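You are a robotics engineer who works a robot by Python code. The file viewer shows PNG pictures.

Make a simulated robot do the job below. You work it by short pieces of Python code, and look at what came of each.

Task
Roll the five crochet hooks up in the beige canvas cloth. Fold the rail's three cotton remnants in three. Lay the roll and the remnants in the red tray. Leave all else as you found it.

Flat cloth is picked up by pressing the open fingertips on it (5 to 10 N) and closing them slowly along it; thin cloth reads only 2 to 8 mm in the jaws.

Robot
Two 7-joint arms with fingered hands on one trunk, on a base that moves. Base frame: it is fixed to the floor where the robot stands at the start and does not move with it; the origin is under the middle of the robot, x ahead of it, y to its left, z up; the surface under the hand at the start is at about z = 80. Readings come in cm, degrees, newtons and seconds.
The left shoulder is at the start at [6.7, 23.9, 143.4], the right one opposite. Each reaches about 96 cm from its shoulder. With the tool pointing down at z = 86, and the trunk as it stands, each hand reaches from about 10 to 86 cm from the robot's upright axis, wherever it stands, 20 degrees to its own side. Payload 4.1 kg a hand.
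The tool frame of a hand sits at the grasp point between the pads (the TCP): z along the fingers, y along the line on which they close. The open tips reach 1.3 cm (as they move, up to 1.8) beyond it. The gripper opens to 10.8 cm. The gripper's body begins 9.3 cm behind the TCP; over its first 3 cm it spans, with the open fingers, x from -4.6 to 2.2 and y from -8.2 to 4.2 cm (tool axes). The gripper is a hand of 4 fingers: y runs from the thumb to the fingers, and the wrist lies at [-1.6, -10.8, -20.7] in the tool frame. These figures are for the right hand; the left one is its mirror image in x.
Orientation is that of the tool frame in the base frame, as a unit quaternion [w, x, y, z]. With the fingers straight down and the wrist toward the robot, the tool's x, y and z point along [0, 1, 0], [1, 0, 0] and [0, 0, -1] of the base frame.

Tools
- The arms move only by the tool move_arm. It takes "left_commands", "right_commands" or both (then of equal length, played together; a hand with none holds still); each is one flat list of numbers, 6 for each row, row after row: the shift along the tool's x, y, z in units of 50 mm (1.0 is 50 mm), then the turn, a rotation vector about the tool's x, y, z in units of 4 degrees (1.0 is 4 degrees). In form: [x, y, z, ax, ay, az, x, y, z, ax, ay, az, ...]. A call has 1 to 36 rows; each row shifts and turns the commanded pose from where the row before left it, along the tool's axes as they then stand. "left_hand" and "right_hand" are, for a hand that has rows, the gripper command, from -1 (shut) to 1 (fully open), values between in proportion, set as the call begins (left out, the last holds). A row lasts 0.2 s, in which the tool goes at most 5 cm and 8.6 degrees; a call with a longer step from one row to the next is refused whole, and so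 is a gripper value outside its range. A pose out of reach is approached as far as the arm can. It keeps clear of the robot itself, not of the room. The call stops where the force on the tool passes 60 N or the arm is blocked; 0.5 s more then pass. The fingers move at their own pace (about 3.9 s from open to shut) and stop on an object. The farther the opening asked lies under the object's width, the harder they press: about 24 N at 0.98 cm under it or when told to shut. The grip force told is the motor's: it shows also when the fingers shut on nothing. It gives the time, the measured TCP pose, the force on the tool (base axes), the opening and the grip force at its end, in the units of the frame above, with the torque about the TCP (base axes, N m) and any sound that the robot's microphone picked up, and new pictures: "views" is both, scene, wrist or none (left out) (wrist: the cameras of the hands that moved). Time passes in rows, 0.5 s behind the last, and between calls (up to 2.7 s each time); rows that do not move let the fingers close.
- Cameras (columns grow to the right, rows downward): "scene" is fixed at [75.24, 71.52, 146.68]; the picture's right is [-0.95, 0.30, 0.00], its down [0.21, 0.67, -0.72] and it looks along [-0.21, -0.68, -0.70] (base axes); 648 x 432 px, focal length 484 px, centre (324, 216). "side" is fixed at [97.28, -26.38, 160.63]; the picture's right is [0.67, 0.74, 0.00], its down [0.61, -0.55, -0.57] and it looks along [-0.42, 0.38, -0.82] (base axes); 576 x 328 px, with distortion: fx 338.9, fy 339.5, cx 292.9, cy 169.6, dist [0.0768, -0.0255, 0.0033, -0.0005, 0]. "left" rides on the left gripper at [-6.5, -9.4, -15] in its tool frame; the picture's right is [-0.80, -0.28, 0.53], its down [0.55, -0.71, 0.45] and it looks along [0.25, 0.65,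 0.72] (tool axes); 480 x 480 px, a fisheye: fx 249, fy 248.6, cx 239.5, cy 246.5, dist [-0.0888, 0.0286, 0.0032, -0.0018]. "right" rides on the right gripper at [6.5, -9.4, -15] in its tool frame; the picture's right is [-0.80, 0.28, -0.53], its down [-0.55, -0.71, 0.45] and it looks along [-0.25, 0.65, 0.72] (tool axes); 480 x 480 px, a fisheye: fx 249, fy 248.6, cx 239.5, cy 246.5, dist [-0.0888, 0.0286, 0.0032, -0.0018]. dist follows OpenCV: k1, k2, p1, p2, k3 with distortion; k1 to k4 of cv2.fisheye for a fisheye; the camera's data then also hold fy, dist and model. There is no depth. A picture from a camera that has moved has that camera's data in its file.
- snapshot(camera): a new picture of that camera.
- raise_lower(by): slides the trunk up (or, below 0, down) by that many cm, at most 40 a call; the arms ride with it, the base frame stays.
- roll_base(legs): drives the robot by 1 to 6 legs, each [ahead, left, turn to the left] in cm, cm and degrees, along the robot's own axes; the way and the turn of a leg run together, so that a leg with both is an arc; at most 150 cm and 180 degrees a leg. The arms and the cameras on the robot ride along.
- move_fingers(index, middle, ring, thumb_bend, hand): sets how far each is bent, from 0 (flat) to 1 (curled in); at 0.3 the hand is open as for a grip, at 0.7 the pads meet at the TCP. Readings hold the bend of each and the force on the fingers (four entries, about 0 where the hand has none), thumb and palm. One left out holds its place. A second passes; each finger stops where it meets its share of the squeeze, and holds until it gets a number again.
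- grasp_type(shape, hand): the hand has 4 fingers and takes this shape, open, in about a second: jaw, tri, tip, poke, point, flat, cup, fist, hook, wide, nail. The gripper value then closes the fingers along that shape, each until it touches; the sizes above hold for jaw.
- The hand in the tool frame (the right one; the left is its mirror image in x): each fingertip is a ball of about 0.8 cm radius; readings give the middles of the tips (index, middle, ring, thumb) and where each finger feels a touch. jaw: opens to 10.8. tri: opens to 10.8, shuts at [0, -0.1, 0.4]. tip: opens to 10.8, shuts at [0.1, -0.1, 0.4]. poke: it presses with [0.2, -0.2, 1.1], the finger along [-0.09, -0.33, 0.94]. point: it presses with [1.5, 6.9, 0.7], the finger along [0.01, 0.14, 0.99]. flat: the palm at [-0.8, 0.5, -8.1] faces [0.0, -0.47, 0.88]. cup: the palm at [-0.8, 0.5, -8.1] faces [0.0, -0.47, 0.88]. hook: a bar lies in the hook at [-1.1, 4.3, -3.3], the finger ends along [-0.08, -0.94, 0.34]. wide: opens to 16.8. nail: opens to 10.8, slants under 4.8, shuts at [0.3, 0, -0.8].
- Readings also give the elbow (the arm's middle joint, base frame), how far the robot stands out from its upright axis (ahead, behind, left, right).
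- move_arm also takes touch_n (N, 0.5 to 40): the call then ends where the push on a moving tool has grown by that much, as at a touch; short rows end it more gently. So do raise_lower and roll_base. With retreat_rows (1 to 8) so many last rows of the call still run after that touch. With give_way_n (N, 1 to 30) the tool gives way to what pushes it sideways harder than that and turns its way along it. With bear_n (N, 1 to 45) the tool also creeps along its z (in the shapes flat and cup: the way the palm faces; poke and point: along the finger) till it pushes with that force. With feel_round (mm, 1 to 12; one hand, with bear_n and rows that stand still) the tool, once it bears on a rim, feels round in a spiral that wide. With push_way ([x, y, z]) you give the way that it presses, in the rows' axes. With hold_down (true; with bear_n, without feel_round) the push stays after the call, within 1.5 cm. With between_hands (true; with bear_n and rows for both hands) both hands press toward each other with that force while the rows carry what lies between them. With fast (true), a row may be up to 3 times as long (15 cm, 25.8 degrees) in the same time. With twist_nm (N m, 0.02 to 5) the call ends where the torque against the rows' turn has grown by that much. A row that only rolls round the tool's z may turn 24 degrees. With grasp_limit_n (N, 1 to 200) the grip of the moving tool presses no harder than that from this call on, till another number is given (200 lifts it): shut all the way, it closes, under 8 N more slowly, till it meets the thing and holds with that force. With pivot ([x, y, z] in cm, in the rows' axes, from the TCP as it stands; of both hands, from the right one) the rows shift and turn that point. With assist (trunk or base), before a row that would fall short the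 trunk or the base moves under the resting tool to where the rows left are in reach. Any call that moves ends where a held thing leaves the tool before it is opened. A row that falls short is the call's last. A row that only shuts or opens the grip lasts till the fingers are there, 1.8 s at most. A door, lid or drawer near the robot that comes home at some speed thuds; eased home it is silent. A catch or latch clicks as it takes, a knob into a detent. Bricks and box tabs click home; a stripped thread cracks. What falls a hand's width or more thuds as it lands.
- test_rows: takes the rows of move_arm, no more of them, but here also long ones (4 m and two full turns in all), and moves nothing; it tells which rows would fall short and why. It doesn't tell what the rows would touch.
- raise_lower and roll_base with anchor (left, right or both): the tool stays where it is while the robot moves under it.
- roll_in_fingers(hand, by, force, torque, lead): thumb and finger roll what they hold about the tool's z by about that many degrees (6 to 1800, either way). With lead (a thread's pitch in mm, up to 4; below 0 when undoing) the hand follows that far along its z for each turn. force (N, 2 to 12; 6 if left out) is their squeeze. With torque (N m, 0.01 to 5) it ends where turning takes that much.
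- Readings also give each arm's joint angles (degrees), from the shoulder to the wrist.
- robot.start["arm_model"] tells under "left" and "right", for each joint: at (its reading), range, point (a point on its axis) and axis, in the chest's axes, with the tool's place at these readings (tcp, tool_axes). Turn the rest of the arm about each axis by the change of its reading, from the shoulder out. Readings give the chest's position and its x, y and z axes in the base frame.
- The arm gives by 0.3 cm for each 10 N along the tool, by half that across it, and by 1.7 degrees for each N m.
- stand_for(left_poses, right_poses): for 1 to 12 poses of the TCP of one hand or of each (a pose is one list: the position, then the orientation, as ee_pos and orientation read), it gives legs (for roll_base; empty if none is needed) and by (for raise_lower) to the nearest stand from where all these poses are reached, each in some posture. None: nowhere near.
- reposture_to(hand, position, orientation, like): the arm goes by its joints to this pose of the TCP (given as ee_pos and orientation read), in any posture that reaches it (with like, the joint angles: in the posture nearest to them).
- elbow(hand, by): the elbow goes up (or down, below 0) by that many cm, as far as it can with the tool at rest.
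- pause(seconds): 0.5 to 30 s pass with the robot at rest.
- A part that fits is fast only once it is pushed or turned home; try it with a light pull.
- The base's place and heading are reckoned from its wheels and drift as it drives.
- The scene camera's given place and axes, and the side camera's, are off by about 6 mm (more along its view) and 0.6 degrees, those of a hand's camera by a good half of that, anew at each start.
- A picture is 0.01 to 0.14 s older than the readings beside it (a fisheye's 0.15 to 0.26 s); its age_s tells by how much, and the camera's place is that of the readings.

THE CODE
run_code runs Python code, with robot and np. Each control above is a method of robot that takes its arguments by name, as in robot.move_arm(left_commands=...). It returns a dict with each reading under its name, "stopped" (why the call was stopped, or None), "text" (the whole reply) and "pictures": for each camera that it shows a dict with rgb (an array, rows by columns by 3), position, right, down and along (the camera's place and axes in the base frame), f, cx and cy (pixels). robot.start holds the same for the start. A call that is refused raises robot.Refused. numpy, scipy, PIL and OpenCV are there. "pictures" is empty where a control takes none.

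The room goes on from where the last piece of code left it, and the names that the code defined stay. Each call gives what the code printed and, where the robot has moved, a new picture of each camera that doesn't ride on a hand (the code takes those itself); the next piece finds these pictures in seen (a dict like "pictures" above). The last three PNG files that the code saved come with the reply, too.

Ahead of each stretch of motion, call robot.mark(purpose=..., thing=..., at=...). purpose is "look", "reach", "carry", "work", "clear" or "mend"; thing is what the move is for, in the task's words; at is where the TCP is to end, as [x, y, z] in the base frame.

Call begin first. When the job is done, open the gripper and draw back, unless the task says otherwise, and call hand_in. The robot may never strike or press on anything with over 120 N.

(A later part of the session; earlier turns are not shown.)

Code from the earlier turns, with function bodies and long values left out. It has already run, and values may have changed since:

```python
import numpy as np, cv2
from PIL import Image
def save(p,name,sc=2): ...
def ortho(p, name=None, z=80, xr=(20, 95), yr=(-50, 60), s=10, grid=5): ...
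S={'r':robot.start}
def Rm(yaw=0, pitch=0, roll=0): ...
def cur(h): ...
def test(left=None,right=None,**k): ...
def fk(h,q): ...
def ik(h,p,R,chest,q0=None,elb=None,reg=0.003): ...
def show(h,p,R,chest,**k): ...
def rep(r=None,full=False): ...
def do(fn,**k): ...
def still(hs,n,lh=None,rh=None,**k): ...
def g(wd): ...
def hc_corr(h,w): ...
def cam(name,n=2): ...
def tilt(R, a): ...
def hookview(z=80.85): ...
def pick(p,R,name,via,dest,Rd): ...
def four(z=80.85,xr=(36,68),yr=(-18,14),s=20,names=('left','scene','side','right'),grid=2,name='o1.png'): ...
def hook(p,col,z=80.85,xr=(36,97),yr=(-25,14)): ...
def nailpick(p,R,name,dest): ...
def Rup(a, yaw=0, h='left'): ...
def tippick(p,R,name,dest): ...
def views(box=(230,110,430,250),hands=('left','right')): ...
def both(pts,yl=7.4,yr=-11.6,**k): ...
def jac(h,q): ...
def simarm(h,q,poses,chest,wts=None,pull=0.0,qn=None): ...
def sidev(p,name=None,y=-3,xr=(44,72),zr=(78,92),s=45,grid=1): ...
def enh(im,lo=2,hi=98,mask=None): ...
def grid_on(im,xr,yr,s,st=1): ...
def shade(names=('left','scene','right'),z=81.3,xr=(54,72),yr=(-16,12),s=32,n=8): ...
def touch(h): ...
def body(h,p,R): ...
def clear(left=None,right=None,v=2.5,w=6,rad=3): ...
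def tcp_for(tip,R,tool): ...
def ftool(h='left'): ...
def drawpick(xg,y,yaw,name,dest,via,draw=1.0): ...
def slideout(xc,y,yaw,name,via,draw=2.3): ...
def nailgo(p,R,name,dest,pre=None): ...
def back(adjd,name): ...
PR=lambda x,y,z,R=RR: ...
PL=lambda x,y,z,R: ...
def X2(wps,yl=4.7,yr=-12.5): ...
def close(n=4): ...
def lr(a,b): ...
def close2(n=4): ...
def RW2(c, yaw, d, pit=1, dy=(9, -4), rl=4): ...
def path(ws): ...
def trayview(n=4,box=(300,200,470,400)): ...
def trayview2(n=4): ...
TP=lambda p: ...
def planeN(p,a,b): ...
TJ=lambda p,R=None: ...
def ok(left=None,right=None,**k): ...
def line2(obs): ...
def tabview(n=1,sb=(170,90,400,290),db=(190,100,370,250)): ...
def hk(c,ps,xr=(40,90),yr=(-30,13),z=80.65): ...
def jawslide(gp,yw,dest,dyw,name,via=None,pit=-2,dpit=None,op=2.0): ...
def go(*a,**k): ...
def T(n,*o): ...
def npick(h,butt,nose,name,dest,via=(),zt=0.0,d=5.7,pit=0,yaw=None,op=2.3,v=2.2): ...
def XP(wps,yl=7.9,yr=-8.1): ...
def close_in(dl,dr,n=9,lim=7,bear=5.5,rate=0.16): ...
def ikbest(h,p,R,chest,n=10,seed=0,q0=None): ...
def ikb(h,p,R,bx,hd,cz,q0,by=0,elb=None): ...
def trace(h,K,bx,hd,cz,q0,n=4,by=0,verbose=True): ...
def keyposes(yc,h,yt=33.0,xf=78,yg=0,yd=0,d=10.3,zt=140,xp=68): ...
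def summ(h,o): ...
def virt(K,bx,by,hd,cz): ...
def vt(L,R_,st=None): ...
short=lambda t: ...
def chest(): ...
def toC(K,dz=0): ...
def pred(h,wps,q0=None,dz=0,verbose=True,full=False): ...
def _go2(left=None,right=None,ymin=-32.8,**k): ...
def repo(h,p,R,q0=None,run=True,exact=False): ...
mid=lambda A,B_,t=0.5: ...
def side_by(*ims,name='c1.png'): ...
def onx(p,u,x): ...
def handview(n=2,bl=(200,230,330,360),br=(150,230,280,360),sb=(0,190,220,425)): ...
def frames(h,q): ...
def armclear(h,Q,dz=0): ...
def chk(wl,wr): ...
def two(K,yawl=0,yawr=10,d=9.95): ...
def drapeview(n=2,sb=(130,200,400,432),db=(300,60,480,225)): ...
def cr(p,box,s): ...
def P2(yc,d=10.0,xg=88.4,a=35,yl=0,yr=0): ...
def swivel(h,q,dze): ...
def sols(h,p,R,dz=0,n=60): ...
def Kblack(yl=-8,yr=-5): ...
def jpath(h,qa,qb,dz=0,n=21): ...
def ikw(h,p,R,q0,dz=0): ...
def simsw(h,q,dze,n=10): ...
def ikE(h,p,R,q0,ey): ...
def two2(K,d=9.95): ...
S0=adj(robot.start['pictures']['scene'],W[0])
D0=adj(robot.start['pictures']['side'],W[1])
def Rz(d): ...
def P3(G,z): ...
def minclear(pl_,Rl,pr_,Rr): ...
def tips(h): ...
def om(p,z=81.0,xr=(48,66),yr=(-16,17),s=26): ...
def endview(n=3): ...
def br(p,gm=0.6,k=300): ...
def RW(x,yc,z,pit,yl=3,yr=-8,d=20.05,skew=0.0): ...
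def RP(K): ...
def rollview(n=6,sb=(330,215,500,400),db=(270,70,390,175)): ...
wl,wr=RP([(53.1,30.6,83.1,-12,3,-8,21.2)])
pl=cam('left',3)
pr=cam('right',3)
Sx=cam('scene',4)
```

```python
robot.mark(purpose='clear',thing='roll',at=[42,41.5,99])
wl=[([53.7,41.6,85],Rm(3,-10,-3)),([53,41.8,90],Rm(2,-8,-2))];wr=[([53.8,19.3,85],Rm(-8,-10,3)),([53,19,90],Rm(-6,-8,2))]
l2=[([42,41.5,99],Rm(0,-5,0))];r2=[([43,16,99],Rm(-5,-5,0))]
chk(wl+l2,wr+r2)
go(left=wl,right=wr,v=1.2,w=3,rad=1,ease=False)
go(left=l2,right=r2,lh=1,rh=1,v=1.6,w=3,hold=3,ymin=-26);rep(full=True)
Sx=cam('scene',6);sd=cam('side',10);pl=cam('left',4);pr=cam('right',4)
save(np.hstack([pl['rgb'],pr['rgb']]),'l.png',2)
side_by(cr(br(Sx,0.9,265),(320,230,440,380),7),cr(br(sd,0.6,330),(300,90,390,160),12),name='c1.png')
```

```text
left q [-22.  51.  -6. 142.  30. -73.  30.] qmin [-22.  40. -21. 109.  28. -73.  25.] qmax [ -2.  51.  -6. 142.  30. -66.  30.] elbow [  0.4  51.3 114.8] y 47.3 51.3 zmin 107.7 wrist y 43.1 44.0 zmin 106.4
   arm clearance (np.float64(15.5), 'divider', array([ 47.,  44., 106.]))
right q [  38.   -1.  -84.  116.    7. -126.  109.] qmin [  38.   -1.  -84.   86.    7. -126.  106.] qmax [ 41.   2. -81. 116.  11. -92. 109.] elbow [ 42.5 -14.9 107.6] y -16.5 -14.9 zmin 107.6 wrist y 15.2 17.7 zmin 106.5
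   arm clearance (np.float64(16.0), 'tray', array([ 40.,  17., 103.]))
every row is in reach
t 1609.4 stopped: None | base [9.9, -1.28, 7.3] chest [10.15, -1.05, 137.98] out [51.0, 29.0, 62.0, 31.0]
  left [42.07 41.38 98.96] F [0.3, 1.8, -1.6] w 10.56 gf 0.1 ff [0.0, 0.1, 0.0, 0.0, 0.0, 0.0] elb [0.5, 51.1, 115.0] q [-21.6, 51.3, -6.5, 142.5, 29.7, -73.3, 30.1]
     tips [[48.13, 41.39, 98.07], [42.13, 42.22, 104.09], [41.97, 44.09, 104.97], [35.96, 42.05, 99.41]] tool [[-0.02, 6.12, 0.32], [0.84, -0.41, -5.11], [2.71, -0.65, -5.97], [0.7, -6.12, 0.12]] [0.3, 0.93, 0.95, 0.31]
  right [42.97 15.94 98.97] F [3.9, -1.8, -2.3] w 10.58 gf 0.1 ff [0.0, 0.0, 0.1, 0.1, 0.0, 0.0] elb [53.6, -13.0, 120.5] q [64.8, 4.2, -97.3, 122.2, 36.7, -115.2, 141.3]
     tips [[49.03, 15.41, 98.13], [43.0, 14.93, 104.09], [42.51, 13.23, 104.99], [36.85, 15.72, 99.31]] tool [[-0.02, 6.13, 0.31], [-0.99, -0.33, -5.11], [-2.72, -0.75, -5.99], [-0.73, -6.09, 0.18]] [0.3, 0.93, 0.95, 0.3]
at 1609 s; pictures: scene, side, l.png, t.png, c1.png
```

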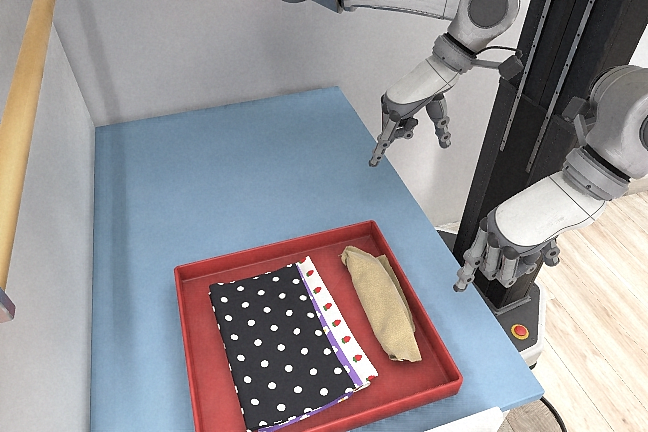

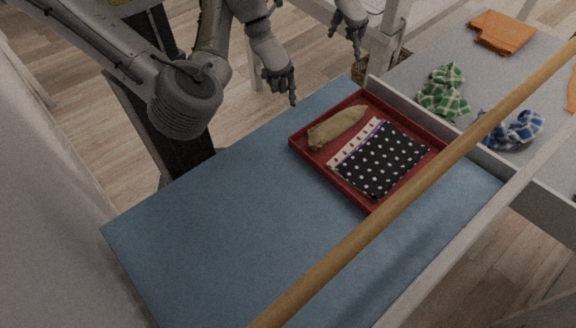

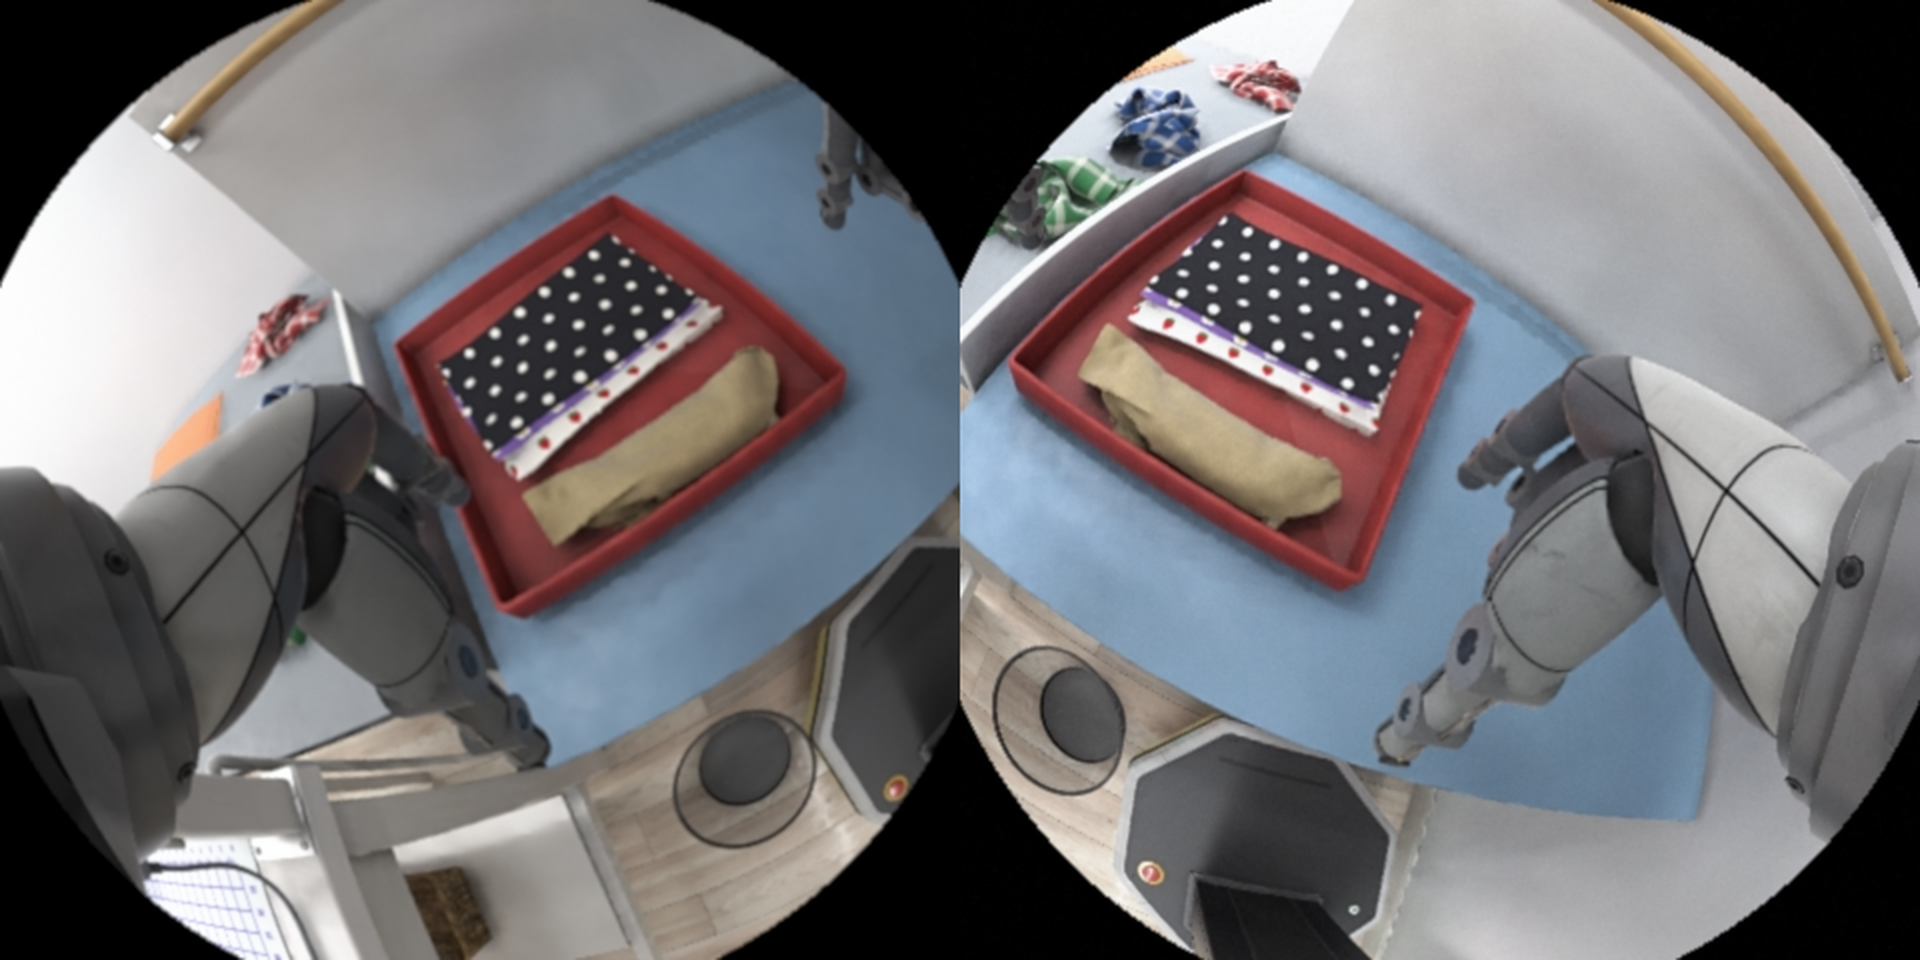

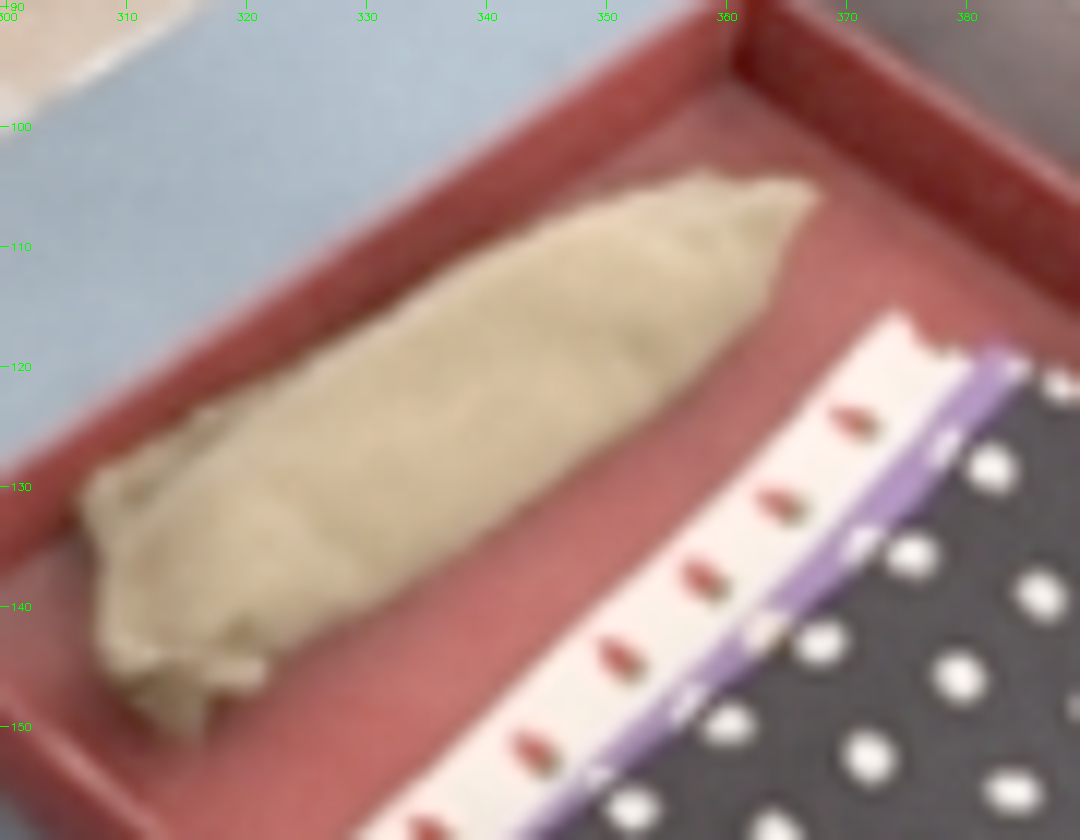

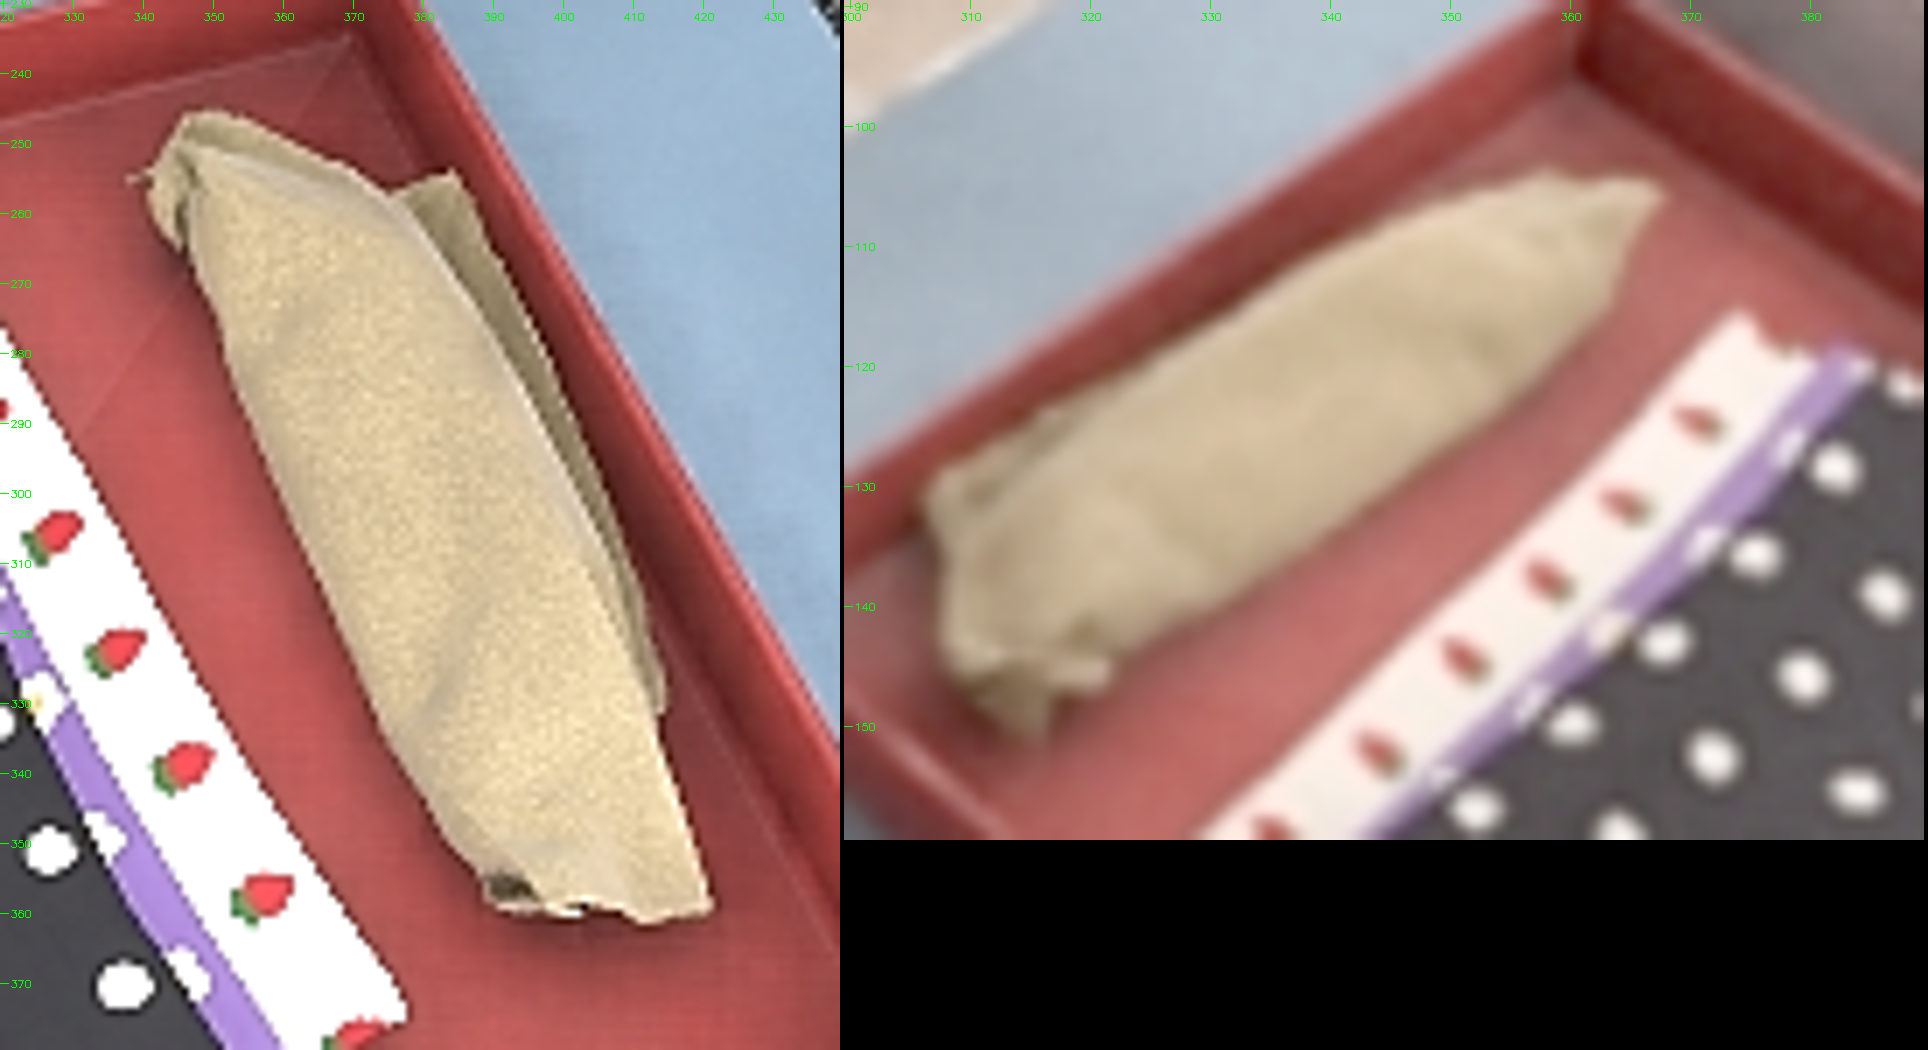

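```python
Sx=cam('scene',8);sd=cam('side',12);pl=cam('left',8);pr=cam('right',8)
side_by(cr(br(pl,0.8,290),(250,160,405,290),6),cr(br(pr,0.9,270),(45,150,205,280),6),name='c1.png')
a=ortho(S0,None,z=83.7,xr=(42,92),yr=(5,55),s=12);b=ortho(Sx,None,z=83.7,xr=(42,92),yr=(5,55),s=12);c_=ortho(br(sd,0.7,300),None,z=82,xr=(42,92),yr=(5,55),s=12)
Image.fromarray(np.hstack([a,b,c_])).save('c2.png')
save(np.vstack([br(D0,0.7,300)['rgb'],br(sd,0.7,300)['rgb']]),'d2.png',2)
print(S['r']['text'].split('stands out')[1])
```

```text
: [51.0, 29.0, 62.0, 31.0]
chest position: [10.15, -1.05, 137.98]
chest axes: [[0.9917, 0.1282, -0.0023], [-0.1282, 0.9917, -0.0021], [0.002, 0.0023, 1.0]]
stops so far: 4, the hardest at 81 N
at 1609 s; pictures: c1.png, c2.png, d2.png
```

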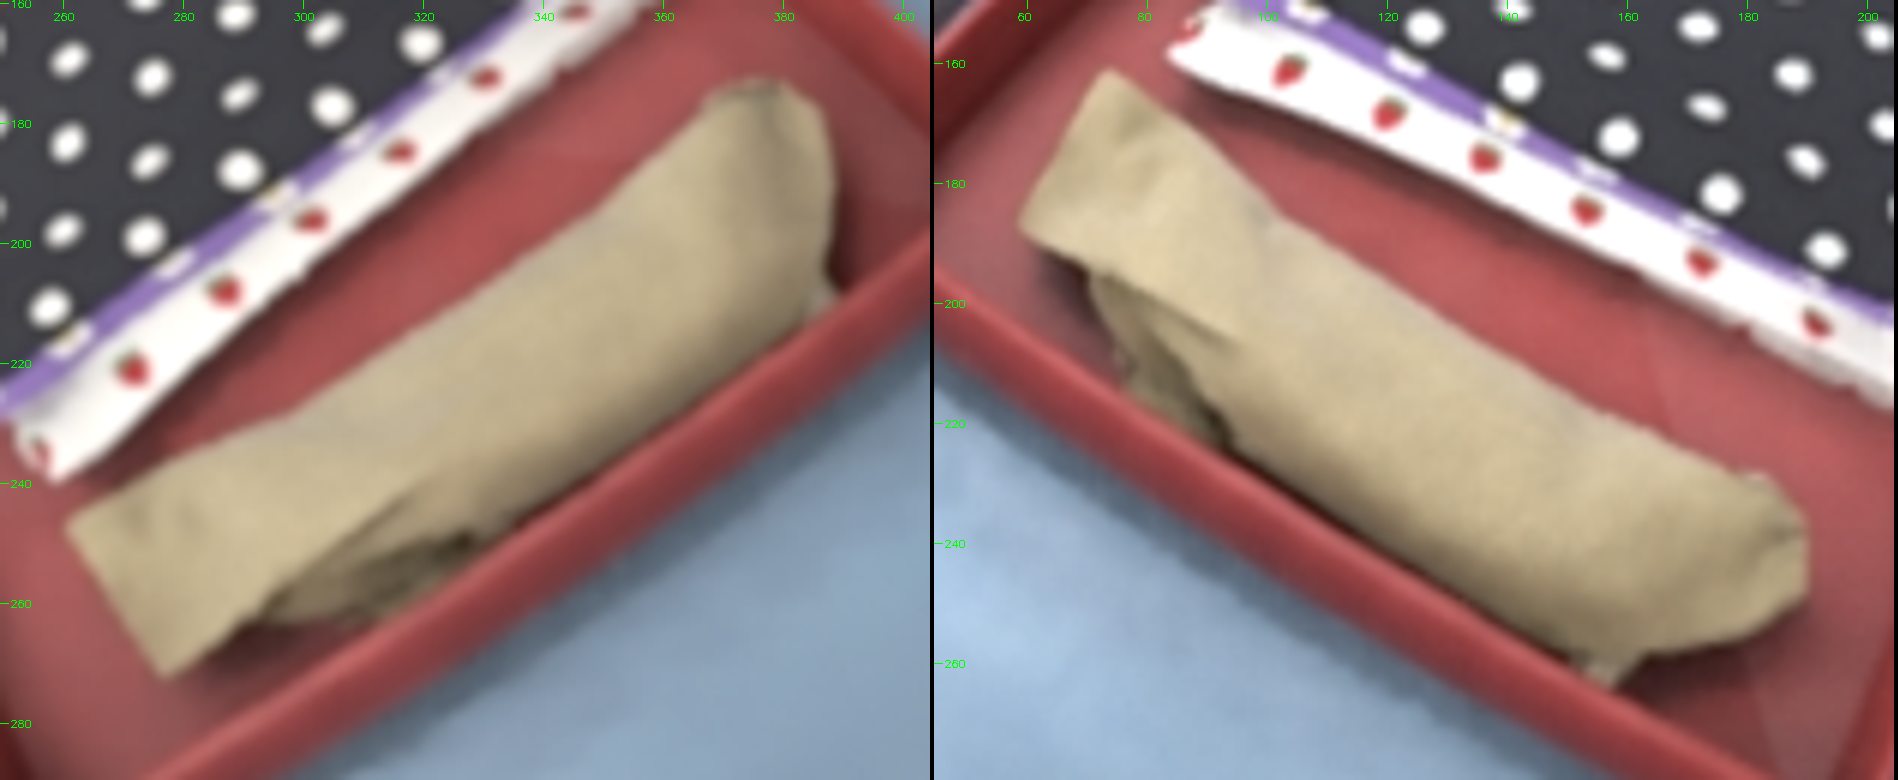

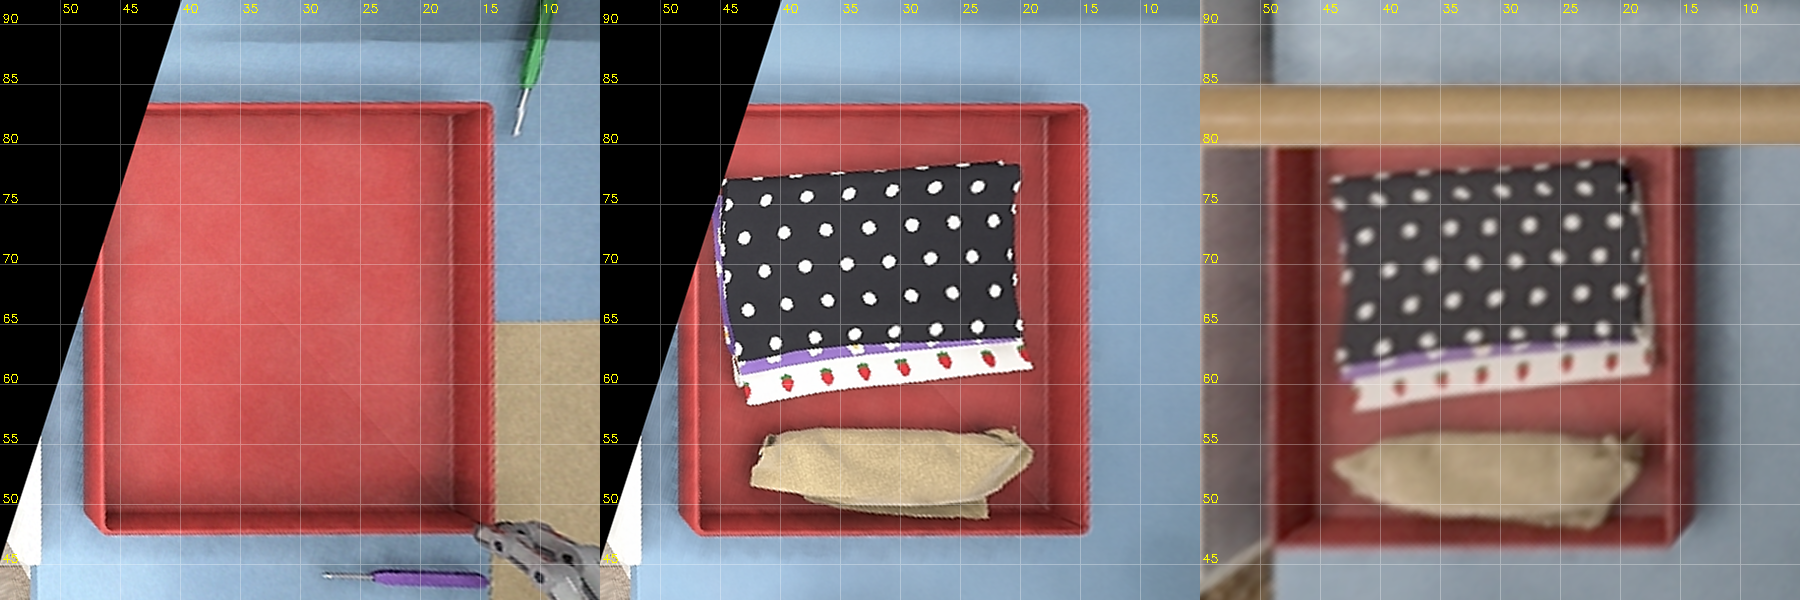

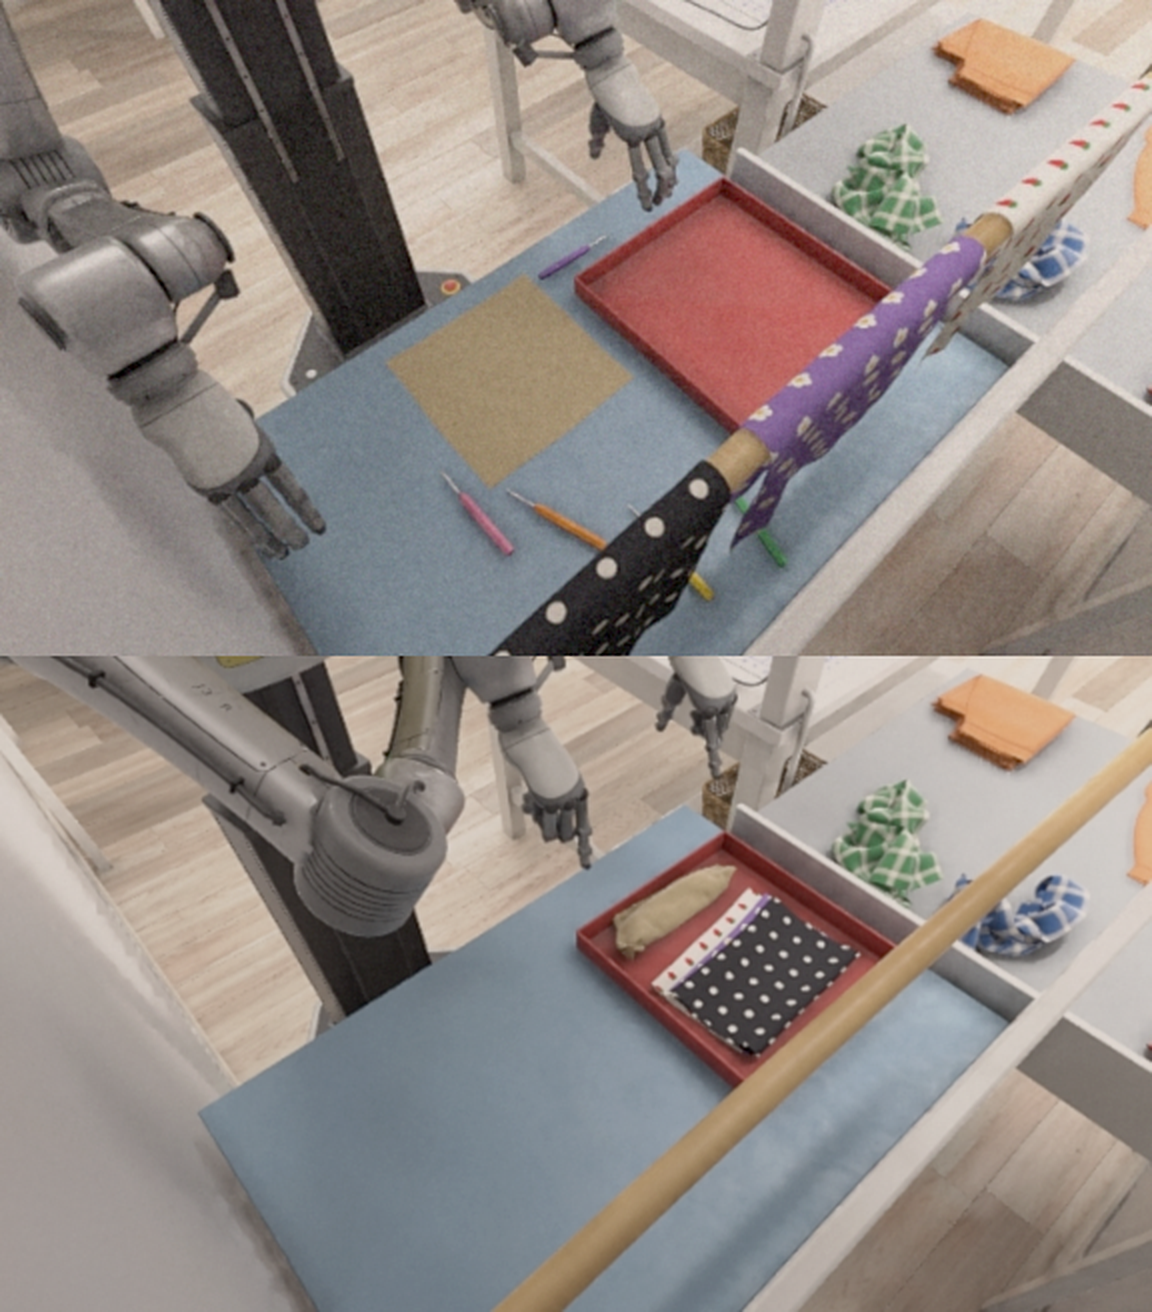

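Request:
hand_in()

```text
Handed in.
```

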